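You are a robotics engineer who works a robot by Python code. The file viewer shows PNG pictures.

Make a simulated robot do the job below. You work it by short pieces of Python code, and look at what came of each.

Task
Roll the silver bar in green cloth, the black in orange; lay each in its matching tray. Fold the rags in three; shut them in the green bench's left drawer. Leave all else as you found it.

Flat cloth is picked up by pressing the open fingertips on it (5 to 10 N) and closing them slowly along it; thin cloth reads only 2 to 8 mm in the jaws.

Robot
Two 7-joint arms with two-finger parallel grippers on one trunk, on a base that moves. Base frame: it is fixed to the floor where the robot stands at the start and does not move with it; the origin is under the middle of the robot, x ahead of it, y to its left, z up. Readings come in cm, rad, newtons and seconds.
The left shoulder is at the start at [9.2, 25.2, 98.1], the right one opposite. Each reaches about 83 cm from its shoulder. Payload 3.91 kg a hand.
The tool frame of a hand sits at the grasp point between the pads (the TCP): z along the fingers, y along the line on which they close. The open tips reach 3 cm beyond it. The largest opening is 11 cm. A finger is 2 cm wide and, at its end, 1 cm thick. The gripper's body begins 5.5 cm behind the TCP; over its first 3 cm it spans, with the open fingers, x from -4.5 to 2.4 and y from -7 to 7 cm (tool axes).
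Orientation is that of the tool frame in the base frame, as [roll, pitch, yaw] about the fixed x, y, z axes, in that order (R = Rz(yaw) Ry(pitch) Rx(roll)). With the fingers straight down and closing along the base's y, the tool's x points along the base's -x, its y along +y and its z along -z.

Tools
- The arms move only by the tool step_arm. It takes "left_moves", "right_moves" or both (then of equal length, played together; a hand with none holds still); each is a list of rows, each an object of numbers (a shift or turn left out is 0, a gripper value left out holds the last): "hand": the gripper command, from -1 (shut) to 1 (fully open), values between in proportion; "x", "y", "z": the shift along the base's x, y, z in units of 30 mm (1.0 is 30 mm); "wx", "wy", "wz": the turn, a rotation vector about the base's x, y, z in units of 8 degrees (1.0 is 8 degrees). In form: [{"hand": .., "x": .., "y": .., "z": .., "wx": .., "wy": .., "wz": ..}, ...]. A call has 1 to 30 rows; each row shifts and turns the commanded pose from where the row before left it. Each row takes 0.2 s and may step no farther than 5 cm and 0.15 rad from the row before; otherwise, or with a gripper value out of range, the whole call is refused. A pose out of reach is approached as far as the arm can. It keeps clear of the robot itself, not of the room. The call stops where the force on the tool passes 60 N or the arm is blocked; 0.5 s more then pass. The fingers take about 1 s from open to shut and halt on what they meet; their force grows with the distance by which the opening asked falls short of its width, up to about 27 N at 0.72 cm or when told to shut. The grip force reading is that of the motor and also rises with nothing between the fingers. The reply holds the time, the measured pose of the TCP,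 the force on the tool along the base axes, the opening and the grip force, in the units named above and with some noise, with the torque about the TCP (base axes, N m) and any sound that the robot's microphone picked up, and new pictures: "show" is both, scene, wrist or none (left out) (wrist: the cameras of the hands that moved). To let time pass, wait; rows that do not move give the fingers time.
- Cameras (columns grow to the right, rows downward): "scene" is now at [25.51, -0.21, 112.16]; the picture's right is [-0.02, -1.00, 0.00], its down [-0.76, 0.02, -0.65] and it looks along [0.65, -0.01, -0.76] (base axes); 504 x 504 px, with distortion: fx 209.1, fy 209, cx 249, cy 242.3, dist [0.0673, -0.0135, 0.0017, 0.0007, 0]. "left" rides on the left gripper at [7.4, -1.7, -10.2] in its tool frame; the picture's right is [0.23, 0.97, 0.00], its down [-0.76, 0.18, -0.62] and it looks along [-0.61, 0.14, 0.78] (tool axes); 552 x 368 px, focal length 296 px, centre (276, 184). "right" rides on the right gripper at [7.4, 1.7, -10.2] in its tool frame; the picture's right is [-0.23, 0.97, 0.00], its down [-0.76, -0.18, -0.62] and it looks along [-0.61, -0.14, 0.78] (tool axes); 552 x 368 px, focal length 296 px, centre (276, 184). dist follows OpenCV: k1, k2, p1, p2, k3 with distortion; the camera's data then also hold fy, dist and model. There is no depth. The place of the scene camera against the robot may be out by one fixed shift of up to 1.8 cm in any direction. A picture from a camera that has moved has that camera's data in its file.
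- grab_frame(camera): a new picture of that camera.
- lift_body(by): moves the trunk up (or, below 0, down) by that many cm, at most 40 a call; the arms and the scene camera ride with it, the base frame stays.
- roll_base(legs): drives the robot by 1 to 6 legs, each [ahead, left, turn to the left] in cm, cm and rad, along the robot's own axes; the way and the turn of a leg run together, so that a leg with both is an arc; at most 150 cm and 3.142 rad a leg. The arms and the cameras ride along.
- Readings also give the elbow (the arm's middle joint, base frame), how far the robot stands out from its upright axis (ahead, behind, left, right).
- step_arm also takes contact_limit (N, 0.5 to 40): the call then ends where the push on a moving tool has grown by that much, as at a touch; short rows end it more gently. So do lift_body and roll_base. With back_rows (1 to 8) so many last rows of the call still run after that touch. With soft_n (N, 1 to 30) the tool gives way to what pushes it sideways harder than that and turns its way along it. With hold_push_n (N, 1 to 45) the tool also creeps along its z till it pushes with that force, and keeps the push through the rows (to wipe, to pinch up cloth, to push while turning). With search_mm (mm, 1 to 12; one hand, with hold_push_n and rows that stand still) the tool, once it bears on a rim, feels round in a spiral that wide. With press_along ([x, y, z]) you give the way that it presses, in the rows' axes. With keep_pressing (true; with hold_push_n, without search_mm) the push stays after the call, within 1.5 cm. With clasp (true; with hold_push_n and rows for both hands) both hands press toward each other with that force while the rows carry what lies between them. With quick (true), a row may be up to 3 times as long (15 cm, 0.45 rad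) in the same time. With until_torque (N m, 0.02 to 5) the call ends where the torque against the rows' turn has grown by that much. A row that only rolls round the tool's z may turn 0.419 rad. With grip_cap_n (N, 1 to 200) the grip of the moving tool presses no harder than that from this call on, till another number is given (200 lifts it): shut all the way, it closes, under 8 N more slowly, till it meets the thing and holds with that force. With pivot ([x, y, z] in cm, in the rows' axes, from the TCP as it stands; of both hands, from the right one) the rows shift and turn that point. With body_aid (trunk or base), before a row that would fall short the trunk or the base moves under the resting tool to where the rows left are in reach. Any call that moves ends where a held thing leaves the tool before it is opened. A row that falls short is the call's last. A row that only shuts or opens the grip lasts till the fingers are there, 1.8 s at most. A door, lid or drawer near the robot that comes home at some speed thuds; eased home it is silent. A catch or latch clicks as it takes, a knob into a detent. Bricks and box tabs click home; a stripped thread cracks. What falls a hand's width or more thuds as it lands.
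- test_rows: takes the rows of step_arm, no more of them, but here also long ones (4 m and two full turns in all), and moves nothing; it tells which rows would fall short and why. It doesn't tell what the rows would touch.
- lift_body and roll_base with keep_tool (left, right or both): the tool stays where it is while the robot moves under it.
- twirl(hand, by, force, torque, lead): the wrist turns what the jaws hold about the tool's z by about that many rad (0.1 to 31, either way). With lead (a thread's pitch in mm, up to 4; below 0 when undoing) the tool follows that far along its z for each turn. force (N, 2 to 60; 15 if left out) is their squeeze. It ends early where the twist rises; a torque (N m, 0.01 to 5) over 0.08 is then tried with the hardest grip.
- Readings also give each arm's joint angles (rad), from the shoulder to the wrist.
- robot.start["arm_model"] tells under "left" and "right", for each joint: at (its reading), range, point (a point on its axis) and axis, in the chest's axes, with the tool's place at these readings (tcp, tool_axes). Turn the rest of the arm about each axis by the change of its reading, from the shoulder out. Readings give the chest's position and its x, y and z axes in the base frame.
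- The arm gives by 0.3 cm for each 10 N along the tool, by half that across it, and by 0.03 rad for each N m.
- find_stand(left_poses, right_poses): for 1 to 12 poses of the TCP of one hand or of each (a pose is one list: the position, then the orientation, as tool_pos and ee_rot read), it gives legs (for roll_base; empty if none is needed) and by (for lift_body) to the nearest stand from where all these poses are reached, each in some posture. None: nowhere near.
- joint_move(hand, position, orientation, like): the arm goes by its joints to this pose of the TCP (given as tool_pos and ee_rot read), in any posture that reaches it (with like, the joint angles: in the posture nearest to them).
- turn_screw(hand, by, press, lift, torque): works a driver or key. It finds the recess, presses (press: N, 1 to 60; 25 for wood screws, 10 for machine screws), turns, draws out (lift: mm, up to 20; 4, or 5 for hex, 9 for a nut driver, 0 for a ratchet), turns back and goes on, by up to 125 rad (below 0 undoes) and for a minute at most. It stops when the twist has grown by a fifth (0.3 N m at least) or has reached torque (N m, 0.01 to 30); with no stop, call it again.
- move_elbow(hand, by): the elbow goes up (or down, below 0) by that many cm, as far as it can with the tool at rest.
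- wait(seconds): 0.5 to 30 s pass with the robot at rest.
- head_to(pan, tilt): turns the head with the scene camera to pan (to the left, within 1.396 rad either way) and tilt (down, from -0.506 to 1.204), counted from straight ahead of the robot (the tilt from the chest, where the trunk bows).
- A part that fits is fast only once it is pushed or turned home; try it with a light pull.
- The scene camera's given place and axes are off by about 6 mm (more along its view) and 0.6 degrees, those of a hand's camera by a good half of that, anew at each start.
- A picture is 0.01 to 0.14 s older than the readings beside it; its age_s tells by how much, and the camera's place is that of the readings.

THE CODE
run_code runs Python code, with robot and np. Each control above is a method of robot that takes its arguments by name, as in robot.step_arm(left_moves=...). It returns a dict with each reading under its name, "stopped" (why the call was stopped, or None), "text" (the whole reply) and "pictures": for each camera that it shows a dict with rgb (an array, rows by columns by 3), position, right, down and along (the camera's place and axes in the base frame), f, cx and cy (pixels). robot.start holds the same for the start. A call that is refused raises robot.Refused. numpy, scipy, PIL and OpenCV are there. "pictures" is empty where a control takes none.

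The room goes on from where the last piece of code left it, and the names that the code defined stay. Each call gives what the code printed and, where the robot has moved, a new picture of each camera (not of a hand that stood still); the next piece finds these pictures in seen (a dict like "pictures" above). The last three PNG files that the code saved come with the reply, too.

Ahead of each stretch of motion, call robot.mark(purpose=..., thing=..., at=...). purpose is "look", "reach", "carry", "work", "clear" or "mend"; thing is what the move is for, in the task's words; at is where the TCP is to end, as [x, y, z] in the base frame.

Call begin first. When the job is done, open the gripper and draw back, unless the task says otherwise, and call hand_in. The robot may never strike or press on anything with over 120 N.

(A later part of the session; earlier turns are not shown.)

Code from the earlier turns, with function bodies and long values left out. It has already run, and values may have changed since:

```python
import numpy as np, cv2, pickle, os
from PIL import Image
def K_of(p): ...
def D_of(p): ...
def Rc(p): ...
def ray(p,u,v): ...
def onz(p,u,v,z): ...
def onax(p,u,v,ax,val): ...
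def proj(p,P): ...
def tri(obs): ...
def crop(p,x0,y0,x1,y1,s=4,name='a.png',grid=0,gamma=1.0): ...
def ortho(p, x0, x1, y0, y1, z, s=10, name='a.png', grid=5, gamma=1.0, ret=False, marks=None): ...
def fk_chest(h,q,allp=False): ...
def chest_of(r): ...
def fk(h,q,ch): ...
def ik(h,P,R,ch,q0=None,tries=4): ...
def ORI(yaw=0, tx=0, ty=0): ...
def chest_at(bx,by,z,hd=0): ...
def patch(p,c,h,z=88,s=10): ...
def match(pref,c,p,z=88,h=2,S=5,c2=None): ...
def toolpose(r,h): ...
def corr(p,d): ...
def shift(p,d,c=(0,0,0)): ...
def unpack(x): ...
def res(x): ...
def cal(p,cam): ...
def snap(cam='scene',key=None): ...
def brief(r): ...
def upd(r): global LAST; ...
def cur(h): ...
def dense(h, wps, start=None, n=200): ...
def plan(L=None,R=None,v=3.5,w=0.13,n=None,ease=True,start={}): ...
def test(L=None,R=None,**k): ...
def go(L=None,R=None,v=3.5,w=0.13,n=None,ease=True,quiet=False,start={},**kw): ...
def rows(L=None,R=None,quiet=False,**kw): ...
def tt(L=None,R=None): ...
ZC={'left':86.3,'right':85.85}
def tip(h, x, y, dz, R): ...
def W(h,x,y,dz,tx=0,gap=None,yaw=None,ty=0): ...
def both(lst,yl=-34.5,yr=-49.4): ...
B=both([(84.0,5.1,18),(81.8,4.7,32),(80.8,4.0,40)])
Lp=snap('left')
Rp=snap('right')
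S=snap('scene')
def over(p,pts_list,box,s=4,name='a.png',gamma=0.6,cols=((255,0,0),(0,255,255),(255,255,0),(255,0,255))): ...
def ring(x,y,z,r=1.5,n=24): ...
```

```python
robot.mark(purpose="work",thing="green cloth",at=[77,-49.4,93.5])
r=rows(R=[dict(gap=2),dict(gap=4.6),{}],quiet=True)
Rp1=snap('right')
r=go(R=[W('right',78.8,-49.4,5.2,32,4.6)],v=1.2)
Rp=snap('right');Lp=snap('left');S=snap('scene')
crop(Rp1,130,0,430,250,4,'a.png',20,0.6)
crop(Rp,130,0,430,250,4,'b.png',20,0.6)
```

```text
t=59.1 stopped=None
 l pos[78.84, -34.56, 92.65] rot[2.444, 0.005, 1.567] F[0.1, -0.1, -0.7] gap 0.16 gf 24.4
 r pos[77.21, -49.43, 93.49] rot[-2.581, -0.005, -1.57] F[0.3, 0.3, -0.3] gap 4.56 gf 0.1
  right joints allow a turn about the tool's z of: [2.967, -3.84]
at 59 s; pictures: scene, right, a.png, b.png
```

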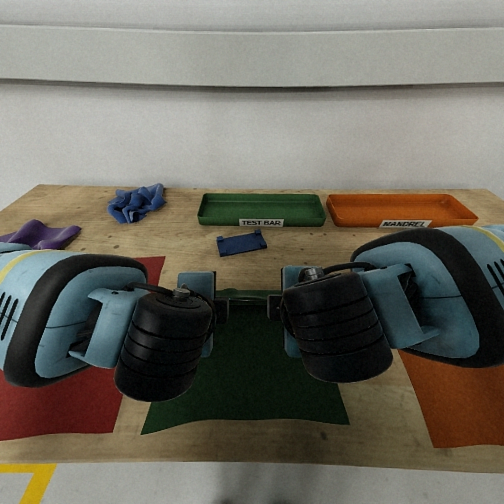

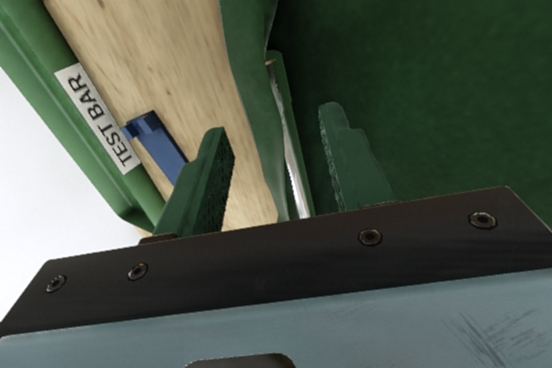

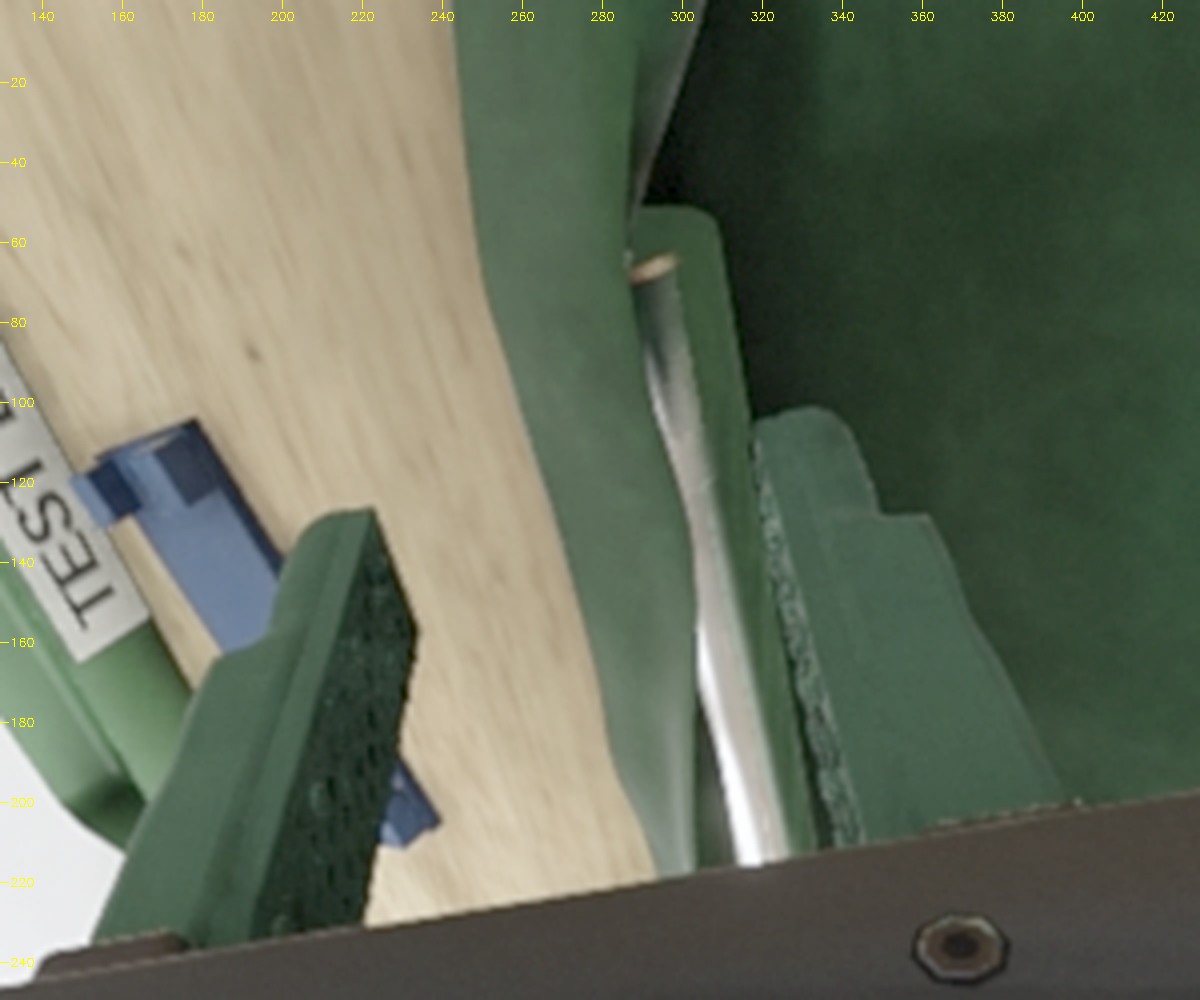

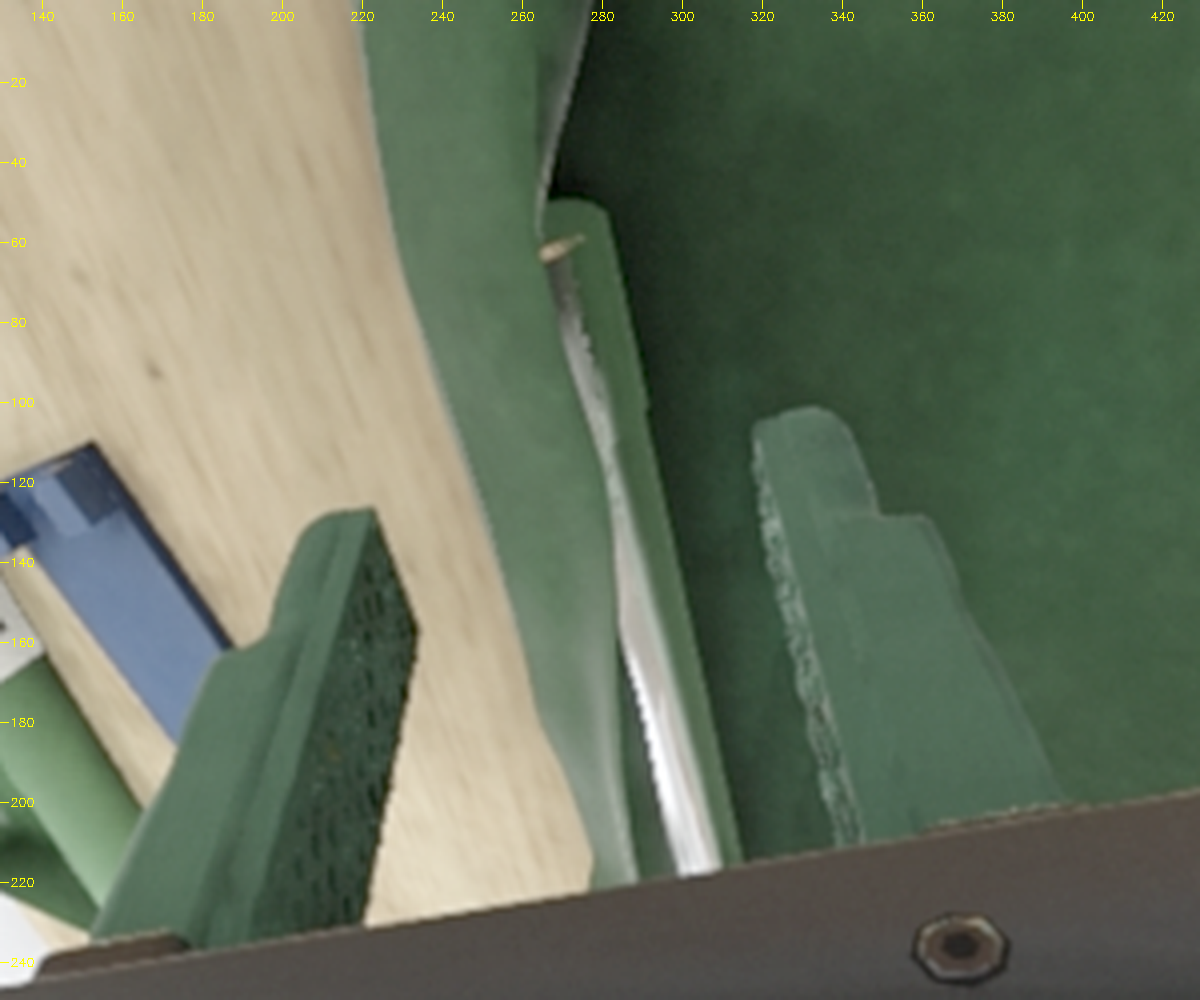

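```python
crop(S,205,275,295,325,14,'a.png',10,0.5)
line=lambda x,z,y0=-53,y1=-30:[[x,y,z] for y in np.arange(y0,y1,1.)]
over(Rp,[ring(82,-52,87.35),line(82,88.95),line(80.4,87.35),line(83.6,87.35)],(180,0,380,250),5,'b.png')
ortho(Rp,74,90,-58,-38,89,50,'c.png',1,0.6)
```

```text
at 59 s; pictures: a.png, b.png, c.png
```

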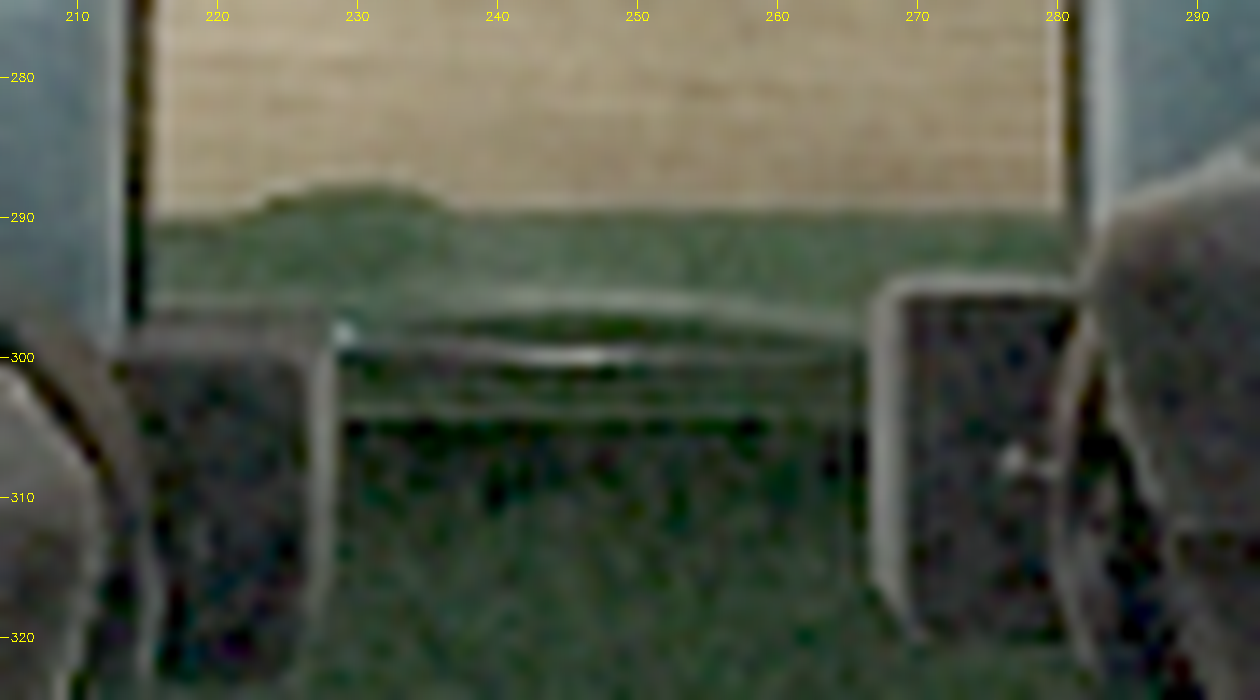

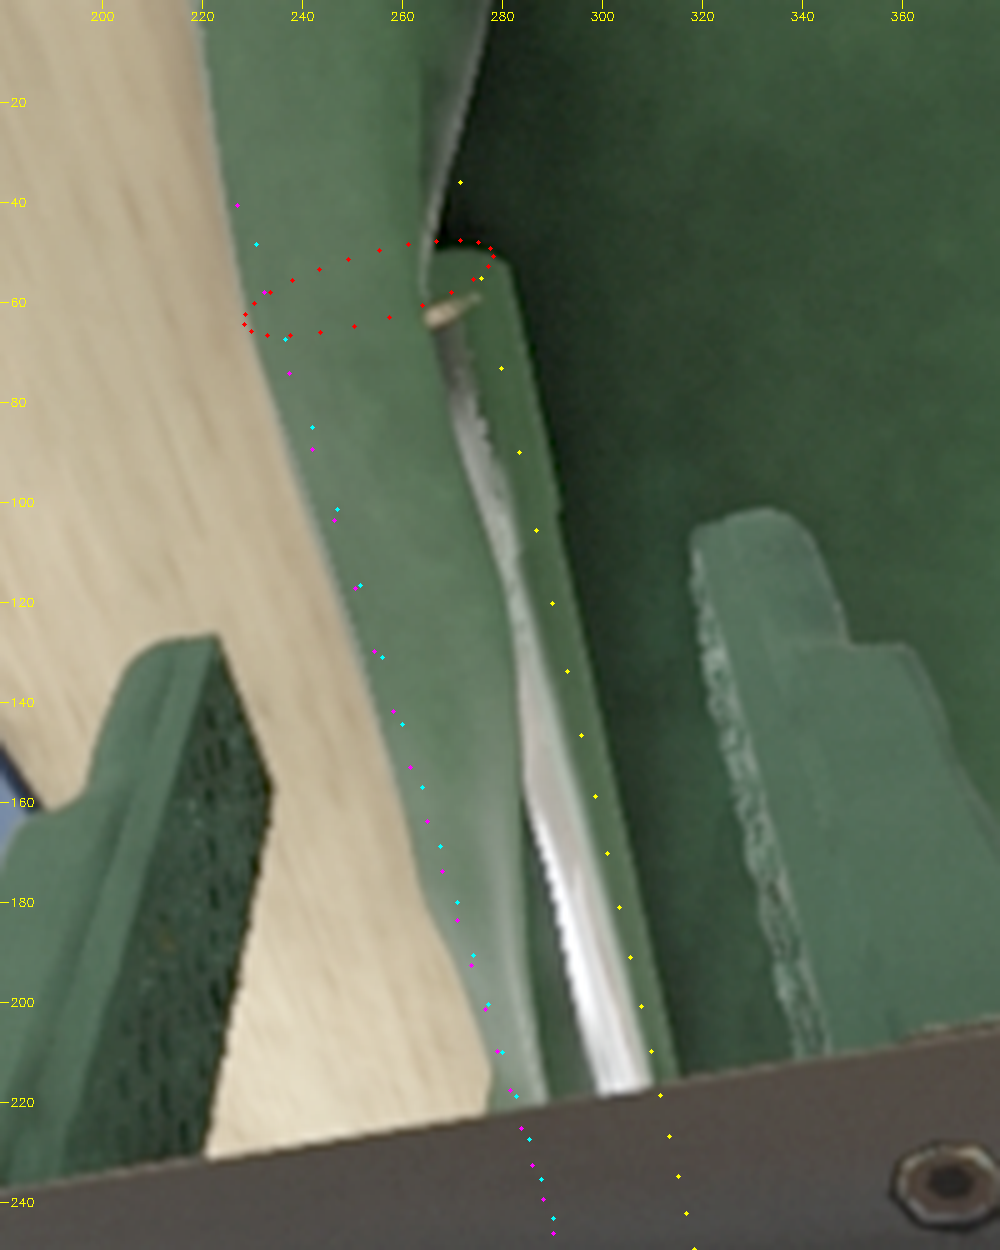

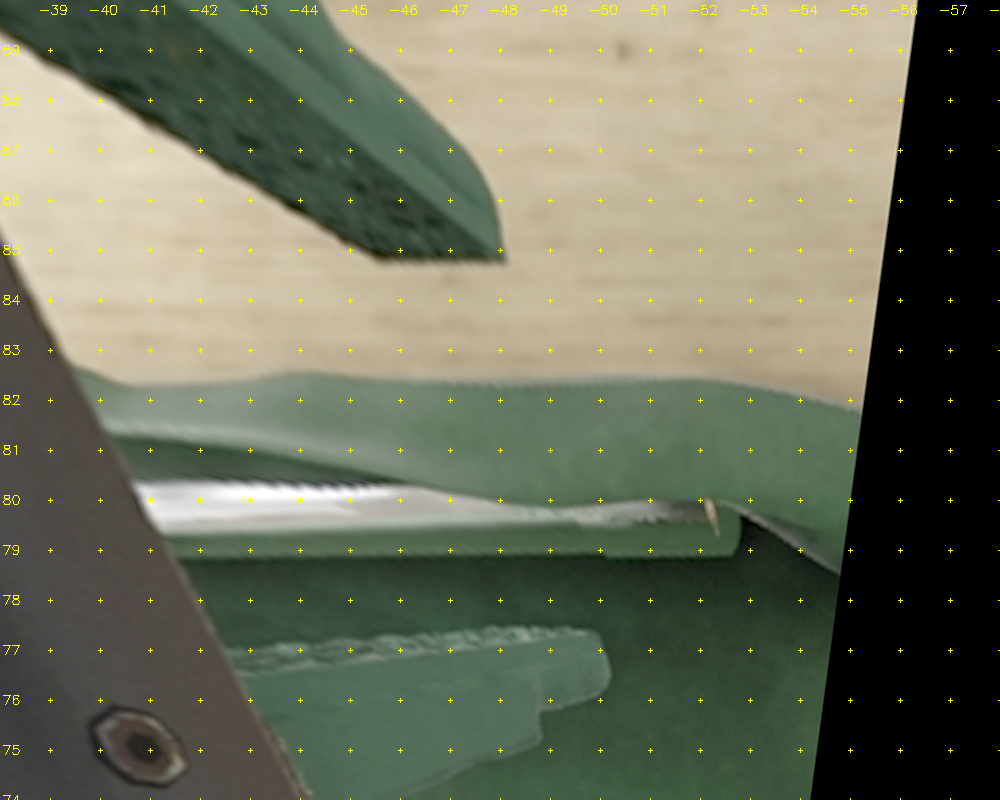

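```python
robot.mark(purpose="work",thing="silver bar in green cloth",at=[83.4,-49,92.2])
r=go(R=[W('right',81.5,-49.2,6.2,14,2.2),W('right',83.4,-49,4.3,0,1.0)],v=1.5,quiet=True)
r=rows(R=[{}]*4,hold_push_n=3)
r=rows(L=[dict(gap=2),dict(gap=4.6),{}],quiet=True)
r=go(L=[W('left',79,-34.5,5.4,30,4.6),W('left',81.5,-34.8,6.2,14,2.2),W('left',83.4,-35,4.5,0,1.0)],v=1.5)
Rp=snap('right');Lp=snap('left');S=snap('scene')
crop(S,150,230,350,350,8,'a.png',20,0.55)
```

```text
t=62.4 stopped=None
 l pos[78.83, -34.57, 92.65] rot[2.444, 0.005, 1.567] F[0.5, 0.0, -0.4] gap 0.16 gf 24.6
 r pos[83.46, -48.92, 92.65] rot[3.14, 0.002, -1.576] F[0.0, 0.3, -0.1] gap 0.92 gf 0.0
  right joints allow a turn about the tool's z of: [3.142, -2.793]
t=65.8 stopped=None
 l pos[83.38, -34.92, 93.76] rot[-3.14, -0.004, 1.571] F[-0.6, -0.1, -0.2] gap 0.92 gf 0.1
 r pos[83.45, -48.92, 92.66] rot[3.14, 0.0, -1.576] F[0.0, 0.3, -0.1] gap 0.92 gf 0.1
  left joints allow a turn about the tool's z of: [2.793, -3.142]
at 66 s; pictures: scene, right, left, a.png
```

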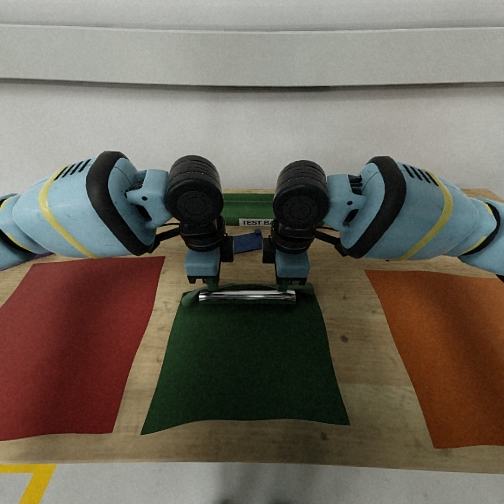

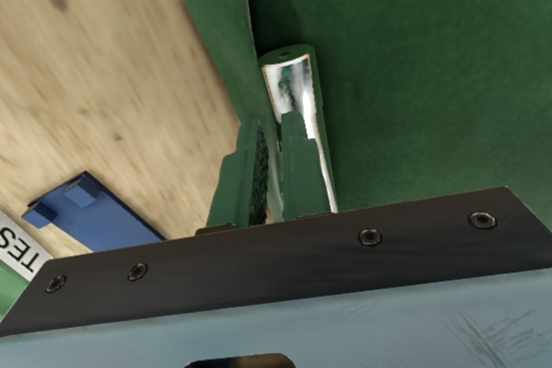

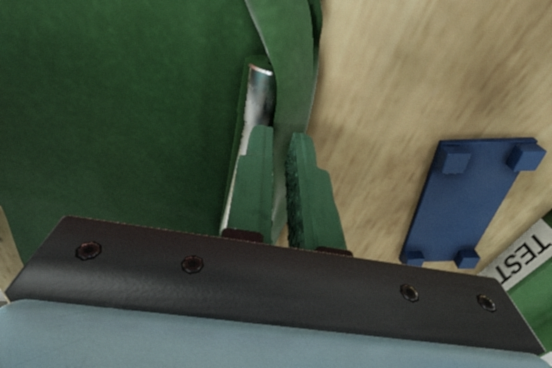

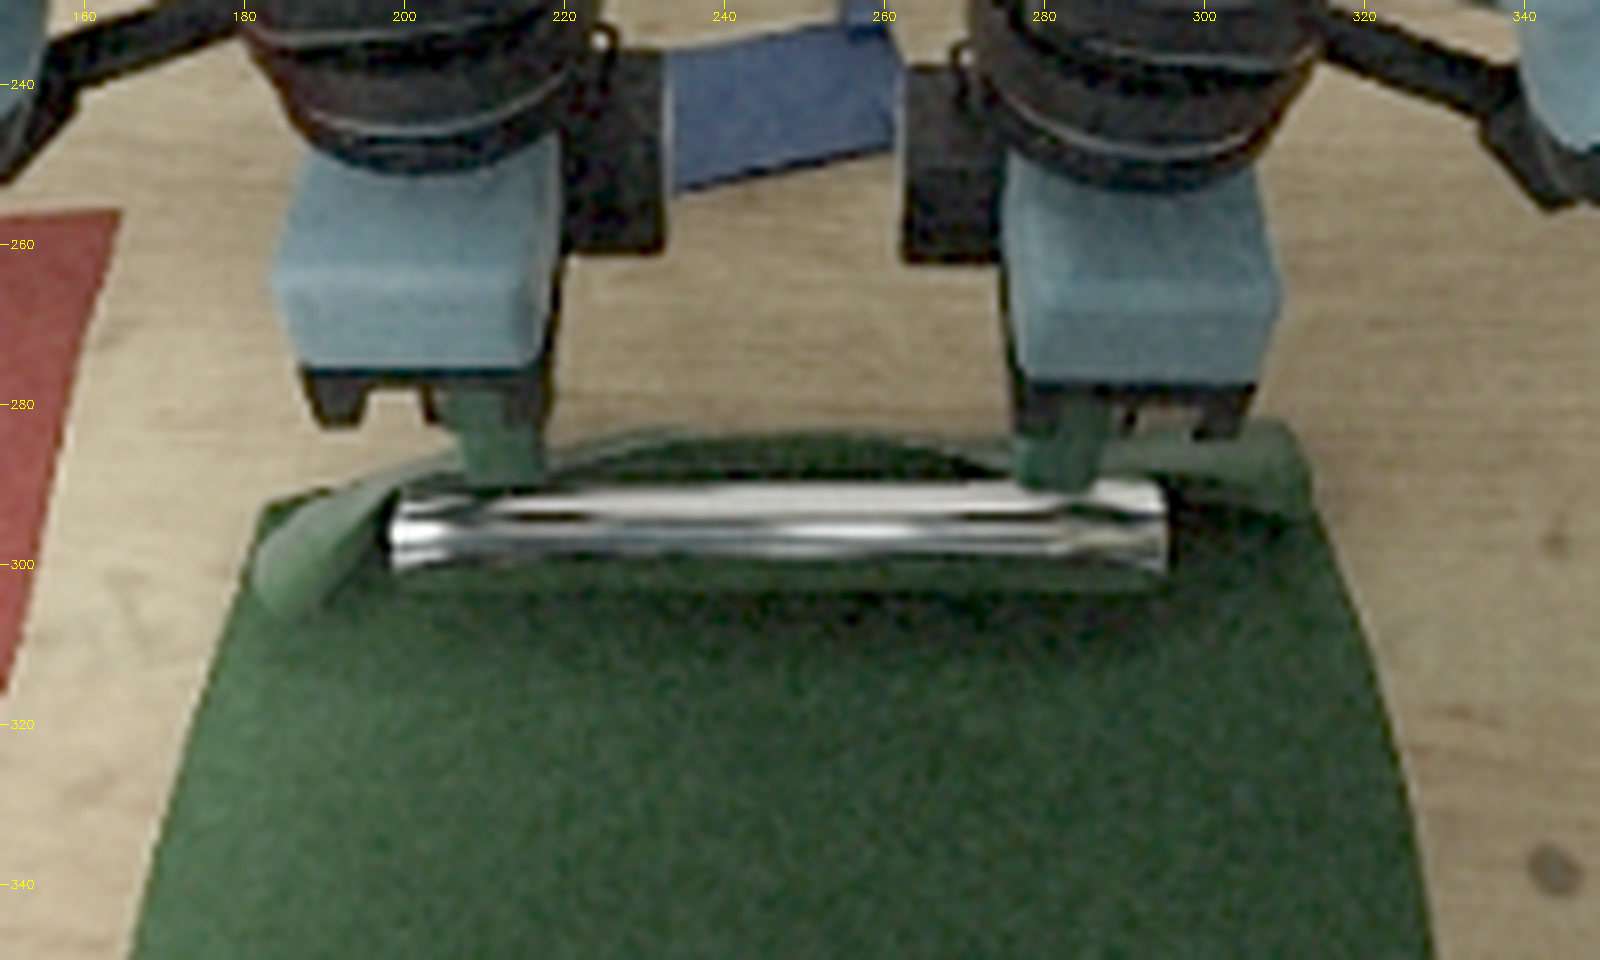

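```python
over(Lp,[ring(81.9,-31.7,87.8)],(180,0,380,250),5,'a.png')
over(Rp,[ring(81.9,-52,87.35)],(160,0,360,250),5,'b.png')
ortho(S,72,94,-60,-24,88.5,40,'c.png',1,0.55)
```

```text
at 66 s; pictures: a.png, b.png, c.png
```

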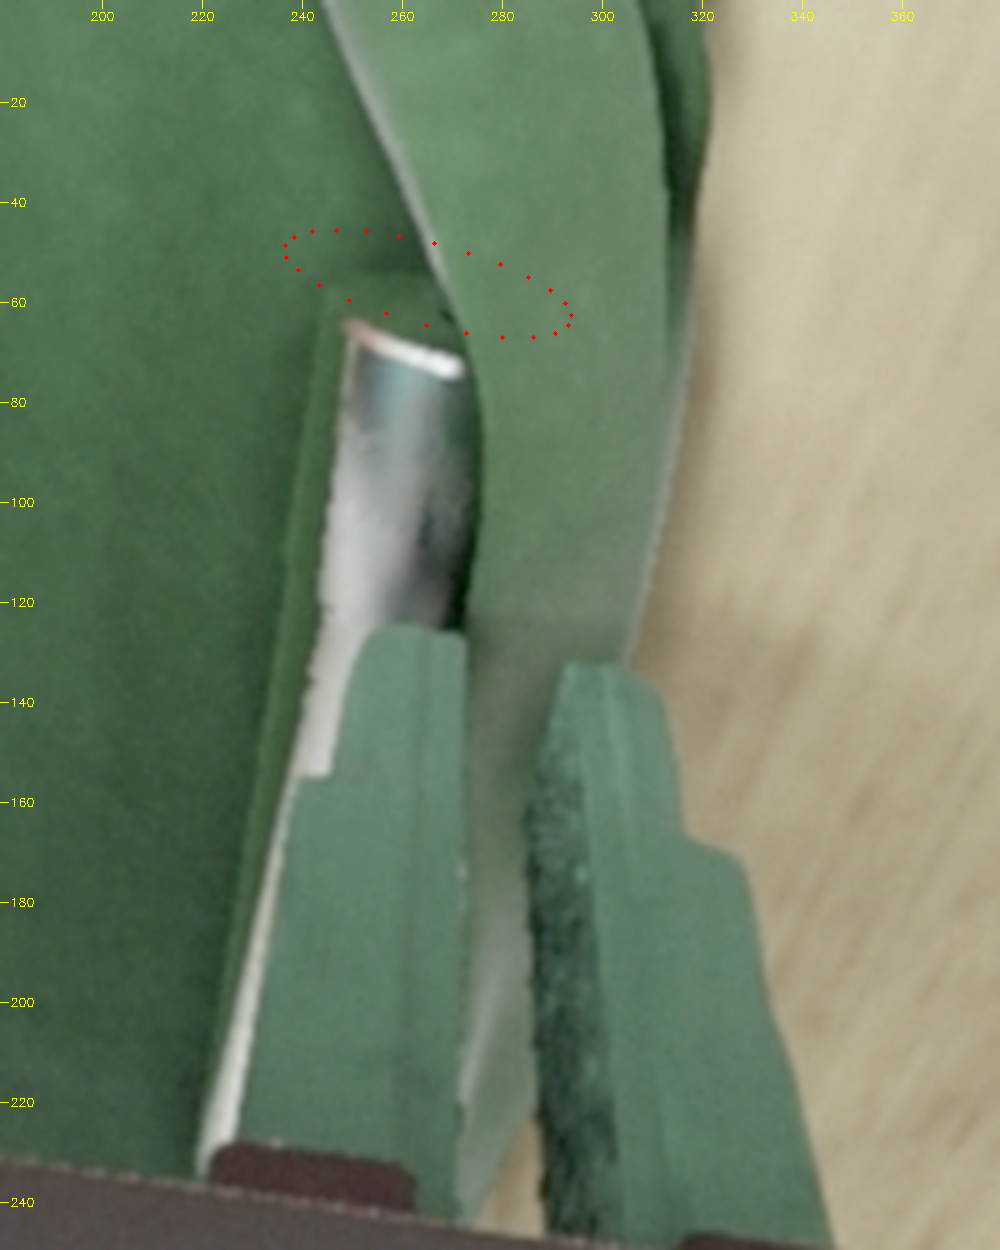

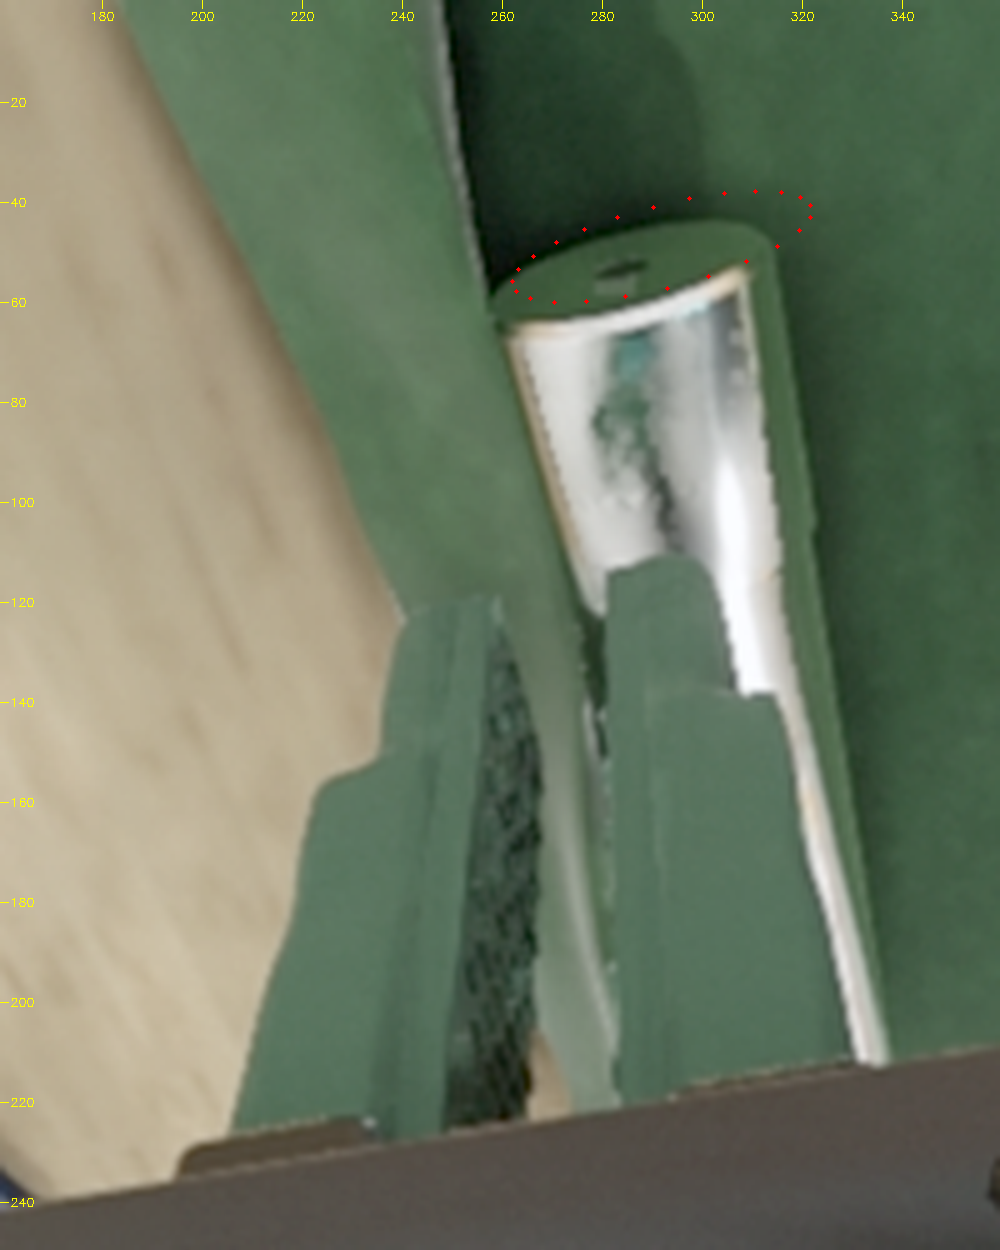

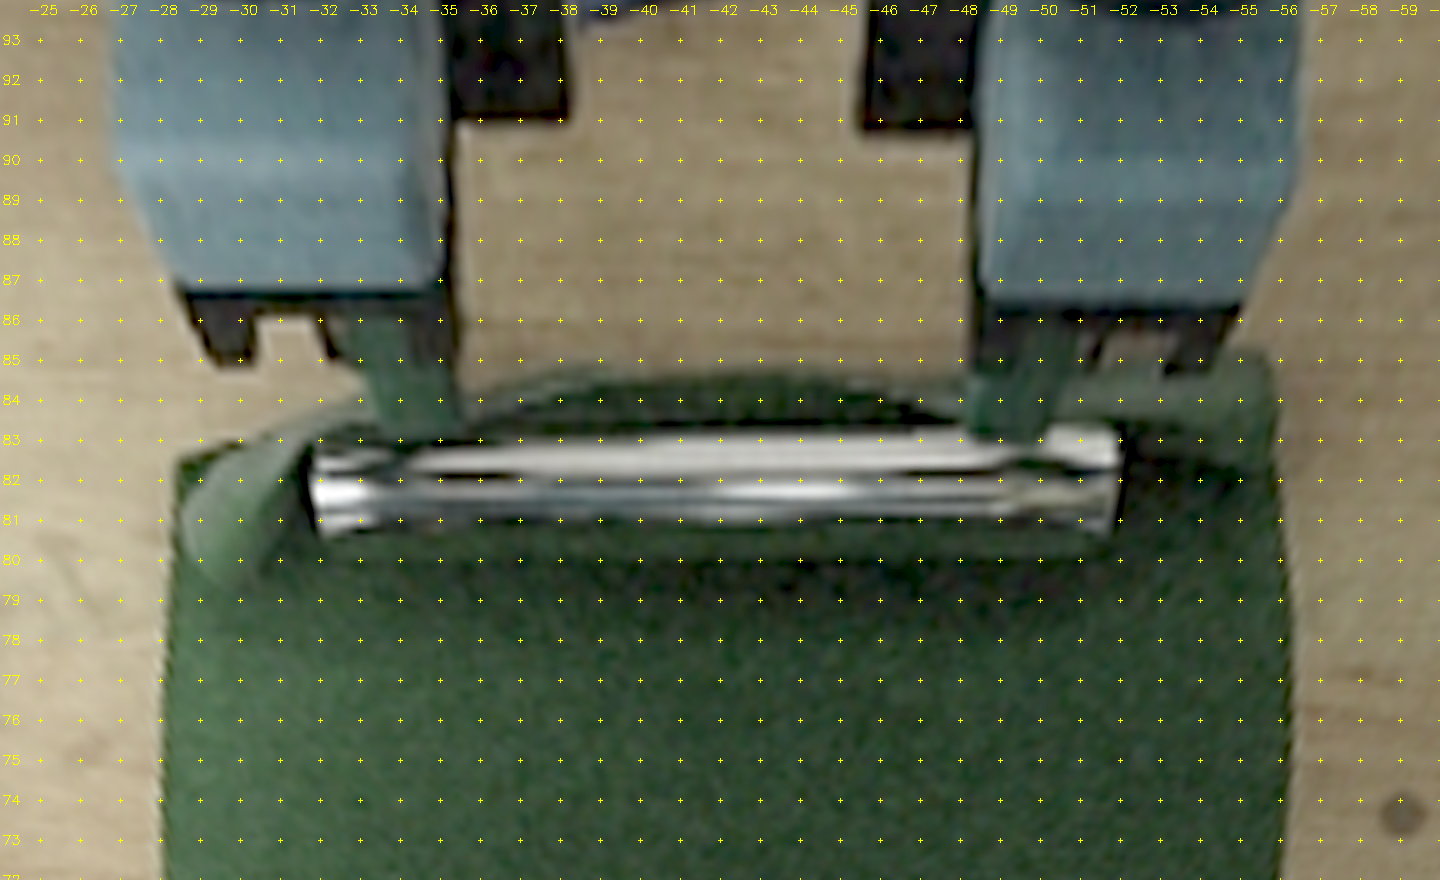

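```python
print(Rp['position'],Lp['position'])
for uv in ((185,0),(215,65),(240,120),(266,203),(274,220)):
    print('R',uv,[onz(Rp,*uv,z) for z in (86,87,88)])
for uv in ((320,0),(322,25),(316,70),(305,130),(286,222)):
    print('L',uv,[onz(Lp,*uv,z) for z in (86.4,87.4,88.4,89.4)])
print('S',[onz(S,310,282,z) for z in (86.2,87,88,89)],[onz(S,250,283,z) for z in (86.2,87,88,89)],[onz(S,184,306,z) for z in (86.2,87,88,89)])
crop(S,170,270,330,320,10,'a.png',10,0.5)
```

```text
[ 81.81 -55.96 102.94] [ 81.46 -27.47 103.84]
R (185, 0) [array([ 86.52, -55.05,  86.  ]), array([ 86.24, -55.1 ,  87.  ]), array([ 85.97, -55.15,  88.  ])]
R (215, 65) [array([ 86.2, -51.8,  86. ]), array([ 85.94, -52.05,  87.  ]), array([ 85.68, -52.29,  88.  ])]
R (240, 120) [array([ 85.87, -48.31,  86.  ]), array([ 85.63, -48.76,  87.  ]), array([ 85.39, -49.21,  88.  ])]
R (266, 203) [array([ 86.06, -41.17,  86.  ]), array([ 85.81, -42.05,  87.  ]), array([ 85.56, -42.92,  88.  ])]
R (274, 220) [array([ 85.9 , -39.23,  86.  ]), array([ 85.66, -40.21,  87.  ]), array([ 85.42, -41.2 ,  88.  ])]
L (320, 0) [array([ 84.05, -28.84,  86.4 ]), array([ 83.9 , -28.76,  87.4 ]), array([ 83.76, -28.68,  88.4 ]), array([ 83.61, -28.61,  89.4 ])]
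L (322, 25) [array([ 84.51, -29.89,  86.4 ]), array([ 84.34, -29.75,  87.4 ]), array([ 84.16, -29.61,  88.4 ]), array([ 83.99, -29.47,  89.4 ])]
L (316, 70) [array([ 84.92, -32.17,  86.4 ]), array([ 84.72, -31.9 ,  87.4 ]), array([ 84.52, -31.63,  88.4 ]), array([ 84.32, -31.36,  89.4 ])]
L (305, 130) [array([ 85.4, -36. ,  86.4]), array([ 85.18, -35.51,  87.4 ]), array([ 84.95, -35.02,  88.4 ]), array([ 84.72, -34.53,  89.4 ])]
L (286, 222) [array([ 86.3 , -44.53,  86.4 ]), array([ 86.03, -43.56,  87.4 ]), array([ 85.75, -42.58,  88.4 ]), array([ 85.47, -41.6 ,  89.4 ])]
S [array([ 86.82, -56.42,  86.2 ]), array([ 86.28, -56.14,  87.  ]), array([ 85.61, -55.79,  88.  ]), array([ 84.93, -55.45,  89.  ])] [array([ 86.39, -42.52,  86.2 ]), array([ 85.86, -42.51,  87.  ]), array([ 85.19, -42.5 ,  88.  ]), array([ 84.53, -42.5 ,  89.  ])] [array([ 80.7 , -28.63,  86.2 ]), array([ 80.28, -28.89,  87.  ]), array([ 79.75, -29.22,  88.  ]), array([ 79.23, -29.55,  89.  ])]
at 66 s; pictures: a.png
```

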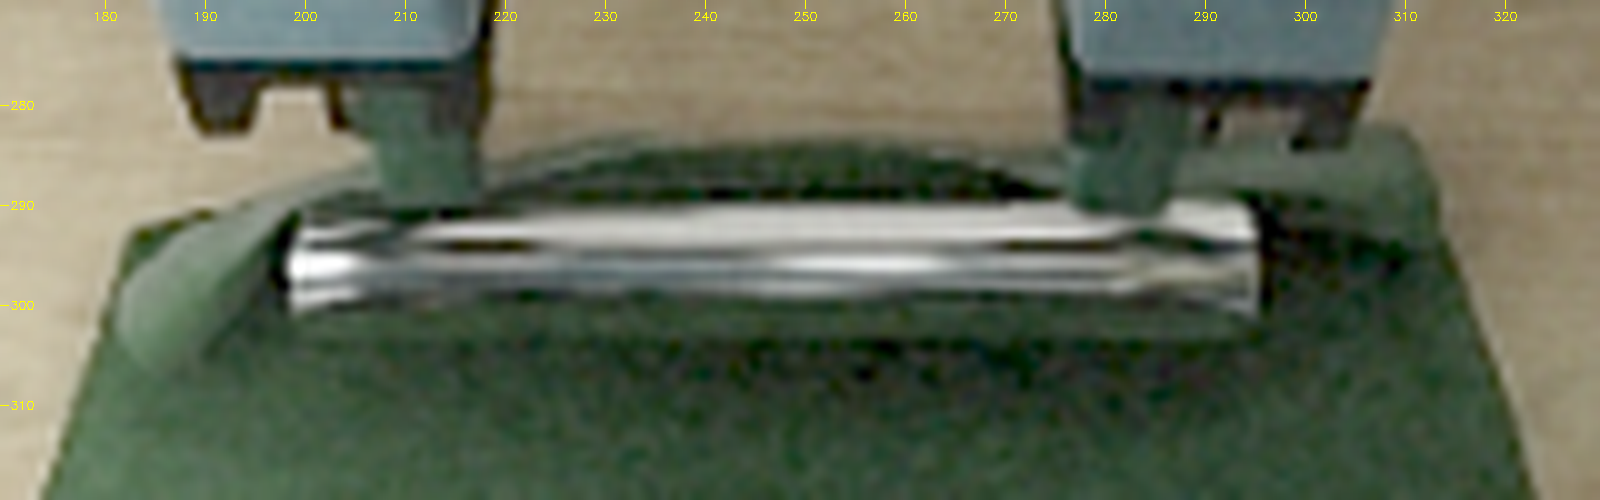

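```python
robot.mark(purpose="mend",thing="green cloth",at=[85,-49.8,91])
B=both([(84.2,4.6,-18,3.2),(84.55,2.0,-35,5.0)],-34.5,-49.6)
if 'every row' in tt(**B):
    r=go(**B,v=1.2,w=.11)
    Lp=snap('left');Rp=snap('right')
```

```text
5 rows: every row is in reach
t=68.0 stopped=None
 l pos[86.24, -34.53, 90.78] rot[-2.527, 0.002, 1.573] F[0.0, 0.2, 0.0] gap 5.00 gf 0.1
 r pos[86.11, -49.67, 90.37] rot[2.529, 0.004, -1.574] F[0.1, 0.2, 0.0] gap 5.08 gf 0.1
  left joints allow a turn about the tool's z of: [2.443, -4.014]
  right joints allow a turn about the tool's z of: [4.014, -2.443]
at 68 s; pictures: scene, right, left
```

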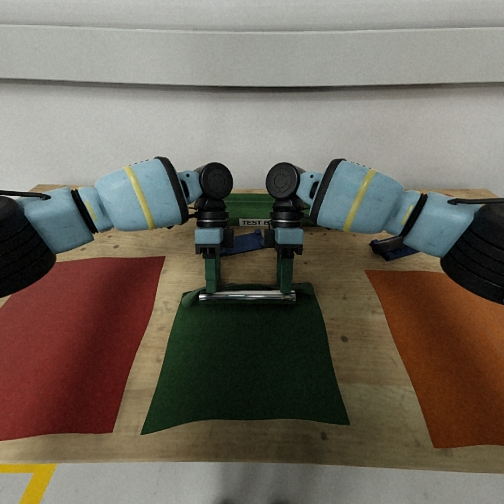

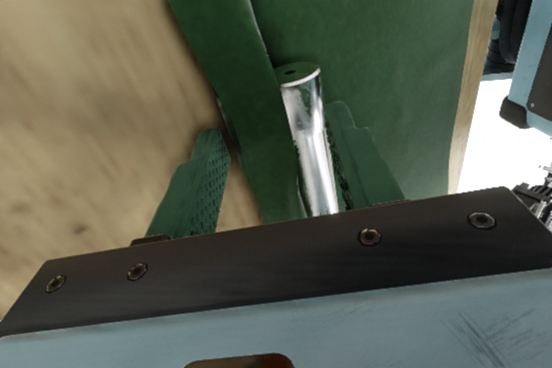

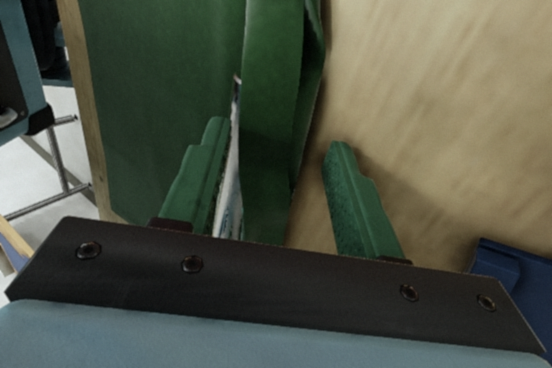

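```python
over(Lp,[ring(82,-32,87.8)],(170,0,400,250),5,'a.png',0.55)
over(Rp,[ring(82,-51.9,87.35)],(150,0,380,250),5,'b.png',0.55)
```

```text
at 68 s; pictures: a.png, b.png
```

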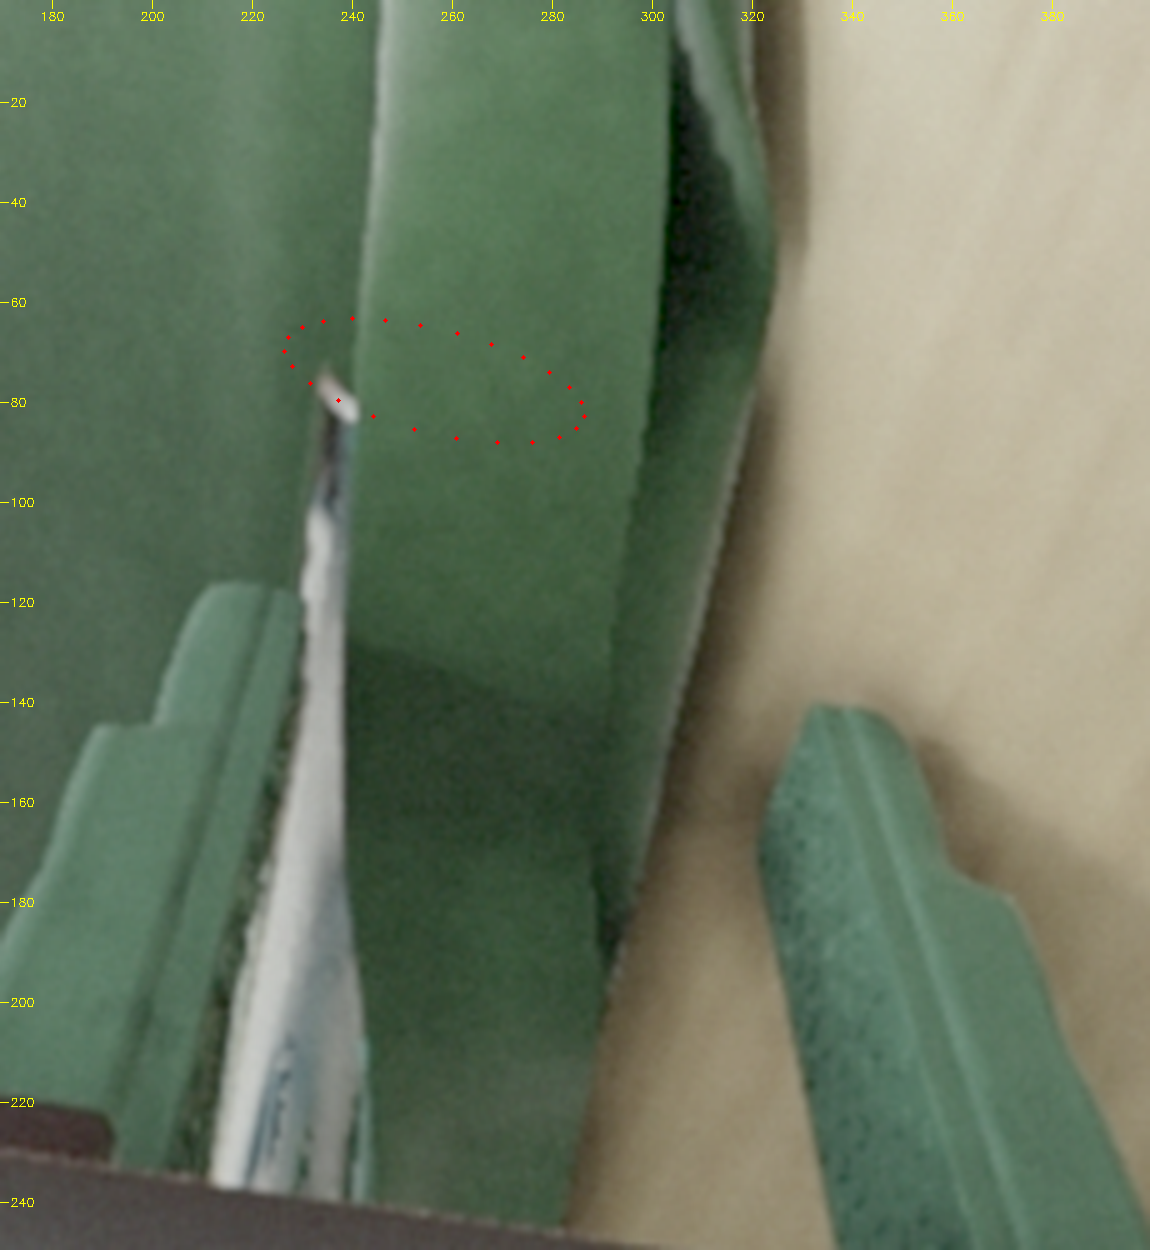

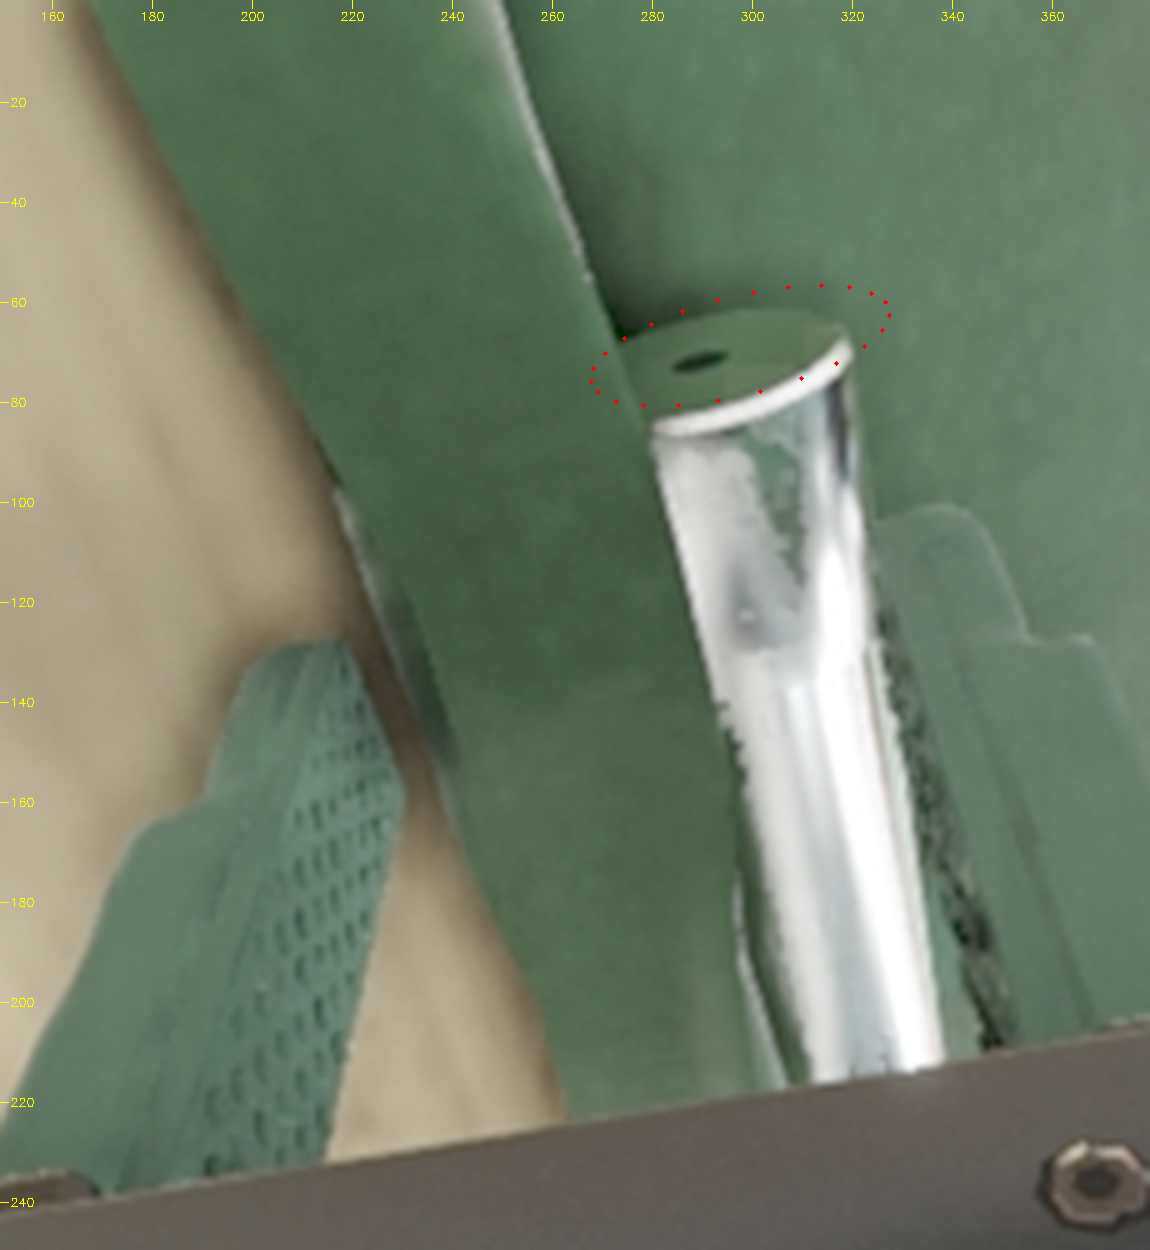

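```python
u=np.array([-np.cos(np.radians(35)),np.sin(np.radians(35))]);d=np.array([-np.sin(np.radians(35)),-np.cos(np.radians(35))])
sq=[]
for g,du,dd in ((4.3,.35,.05),(3.6,.35,.2),(2.9,.35,0),(2.2,.35,0),(1.5,.35,0),(0,.5,0)):
    v_=u*du+d*dd;sq.append(dict(gap=g,x=v_[0],z=v_[1]))
sq+=[{},{},{}]
r=rows(L=sq,R=sq,contact_limit=12)
Lp=snap('left');Rp=snap('right')
over(Lp,[ring(82,-32,87.8)],(170,0,400,250),4,'a.png',0.55)
over(Rp,[ring(82,-51.9,87.35)],(150,0,380,250),4,'b.png',0.55)
```

```text
t=70.0 stopped=None
 l pos[84.32, -34.53, 91.82] rot[-2.531, 0.0, 1.573] F[-0.2, -0.2, -0.4] gap 0.19 gf 27.2
 r pos[84.25, -49.66, 91.45] rot[2.531, 0.003, -1.574] F[0.3, -0.1, 0.0] gap 0.00 gf 21.1
  left joints allow a turn about the tool's z of: [2.443, -4.014]
  right joints allow a turn about the tool's z of: [4.014, -2.443]
at 70 s; pictures: scene, right, left, a.png, b.png
```

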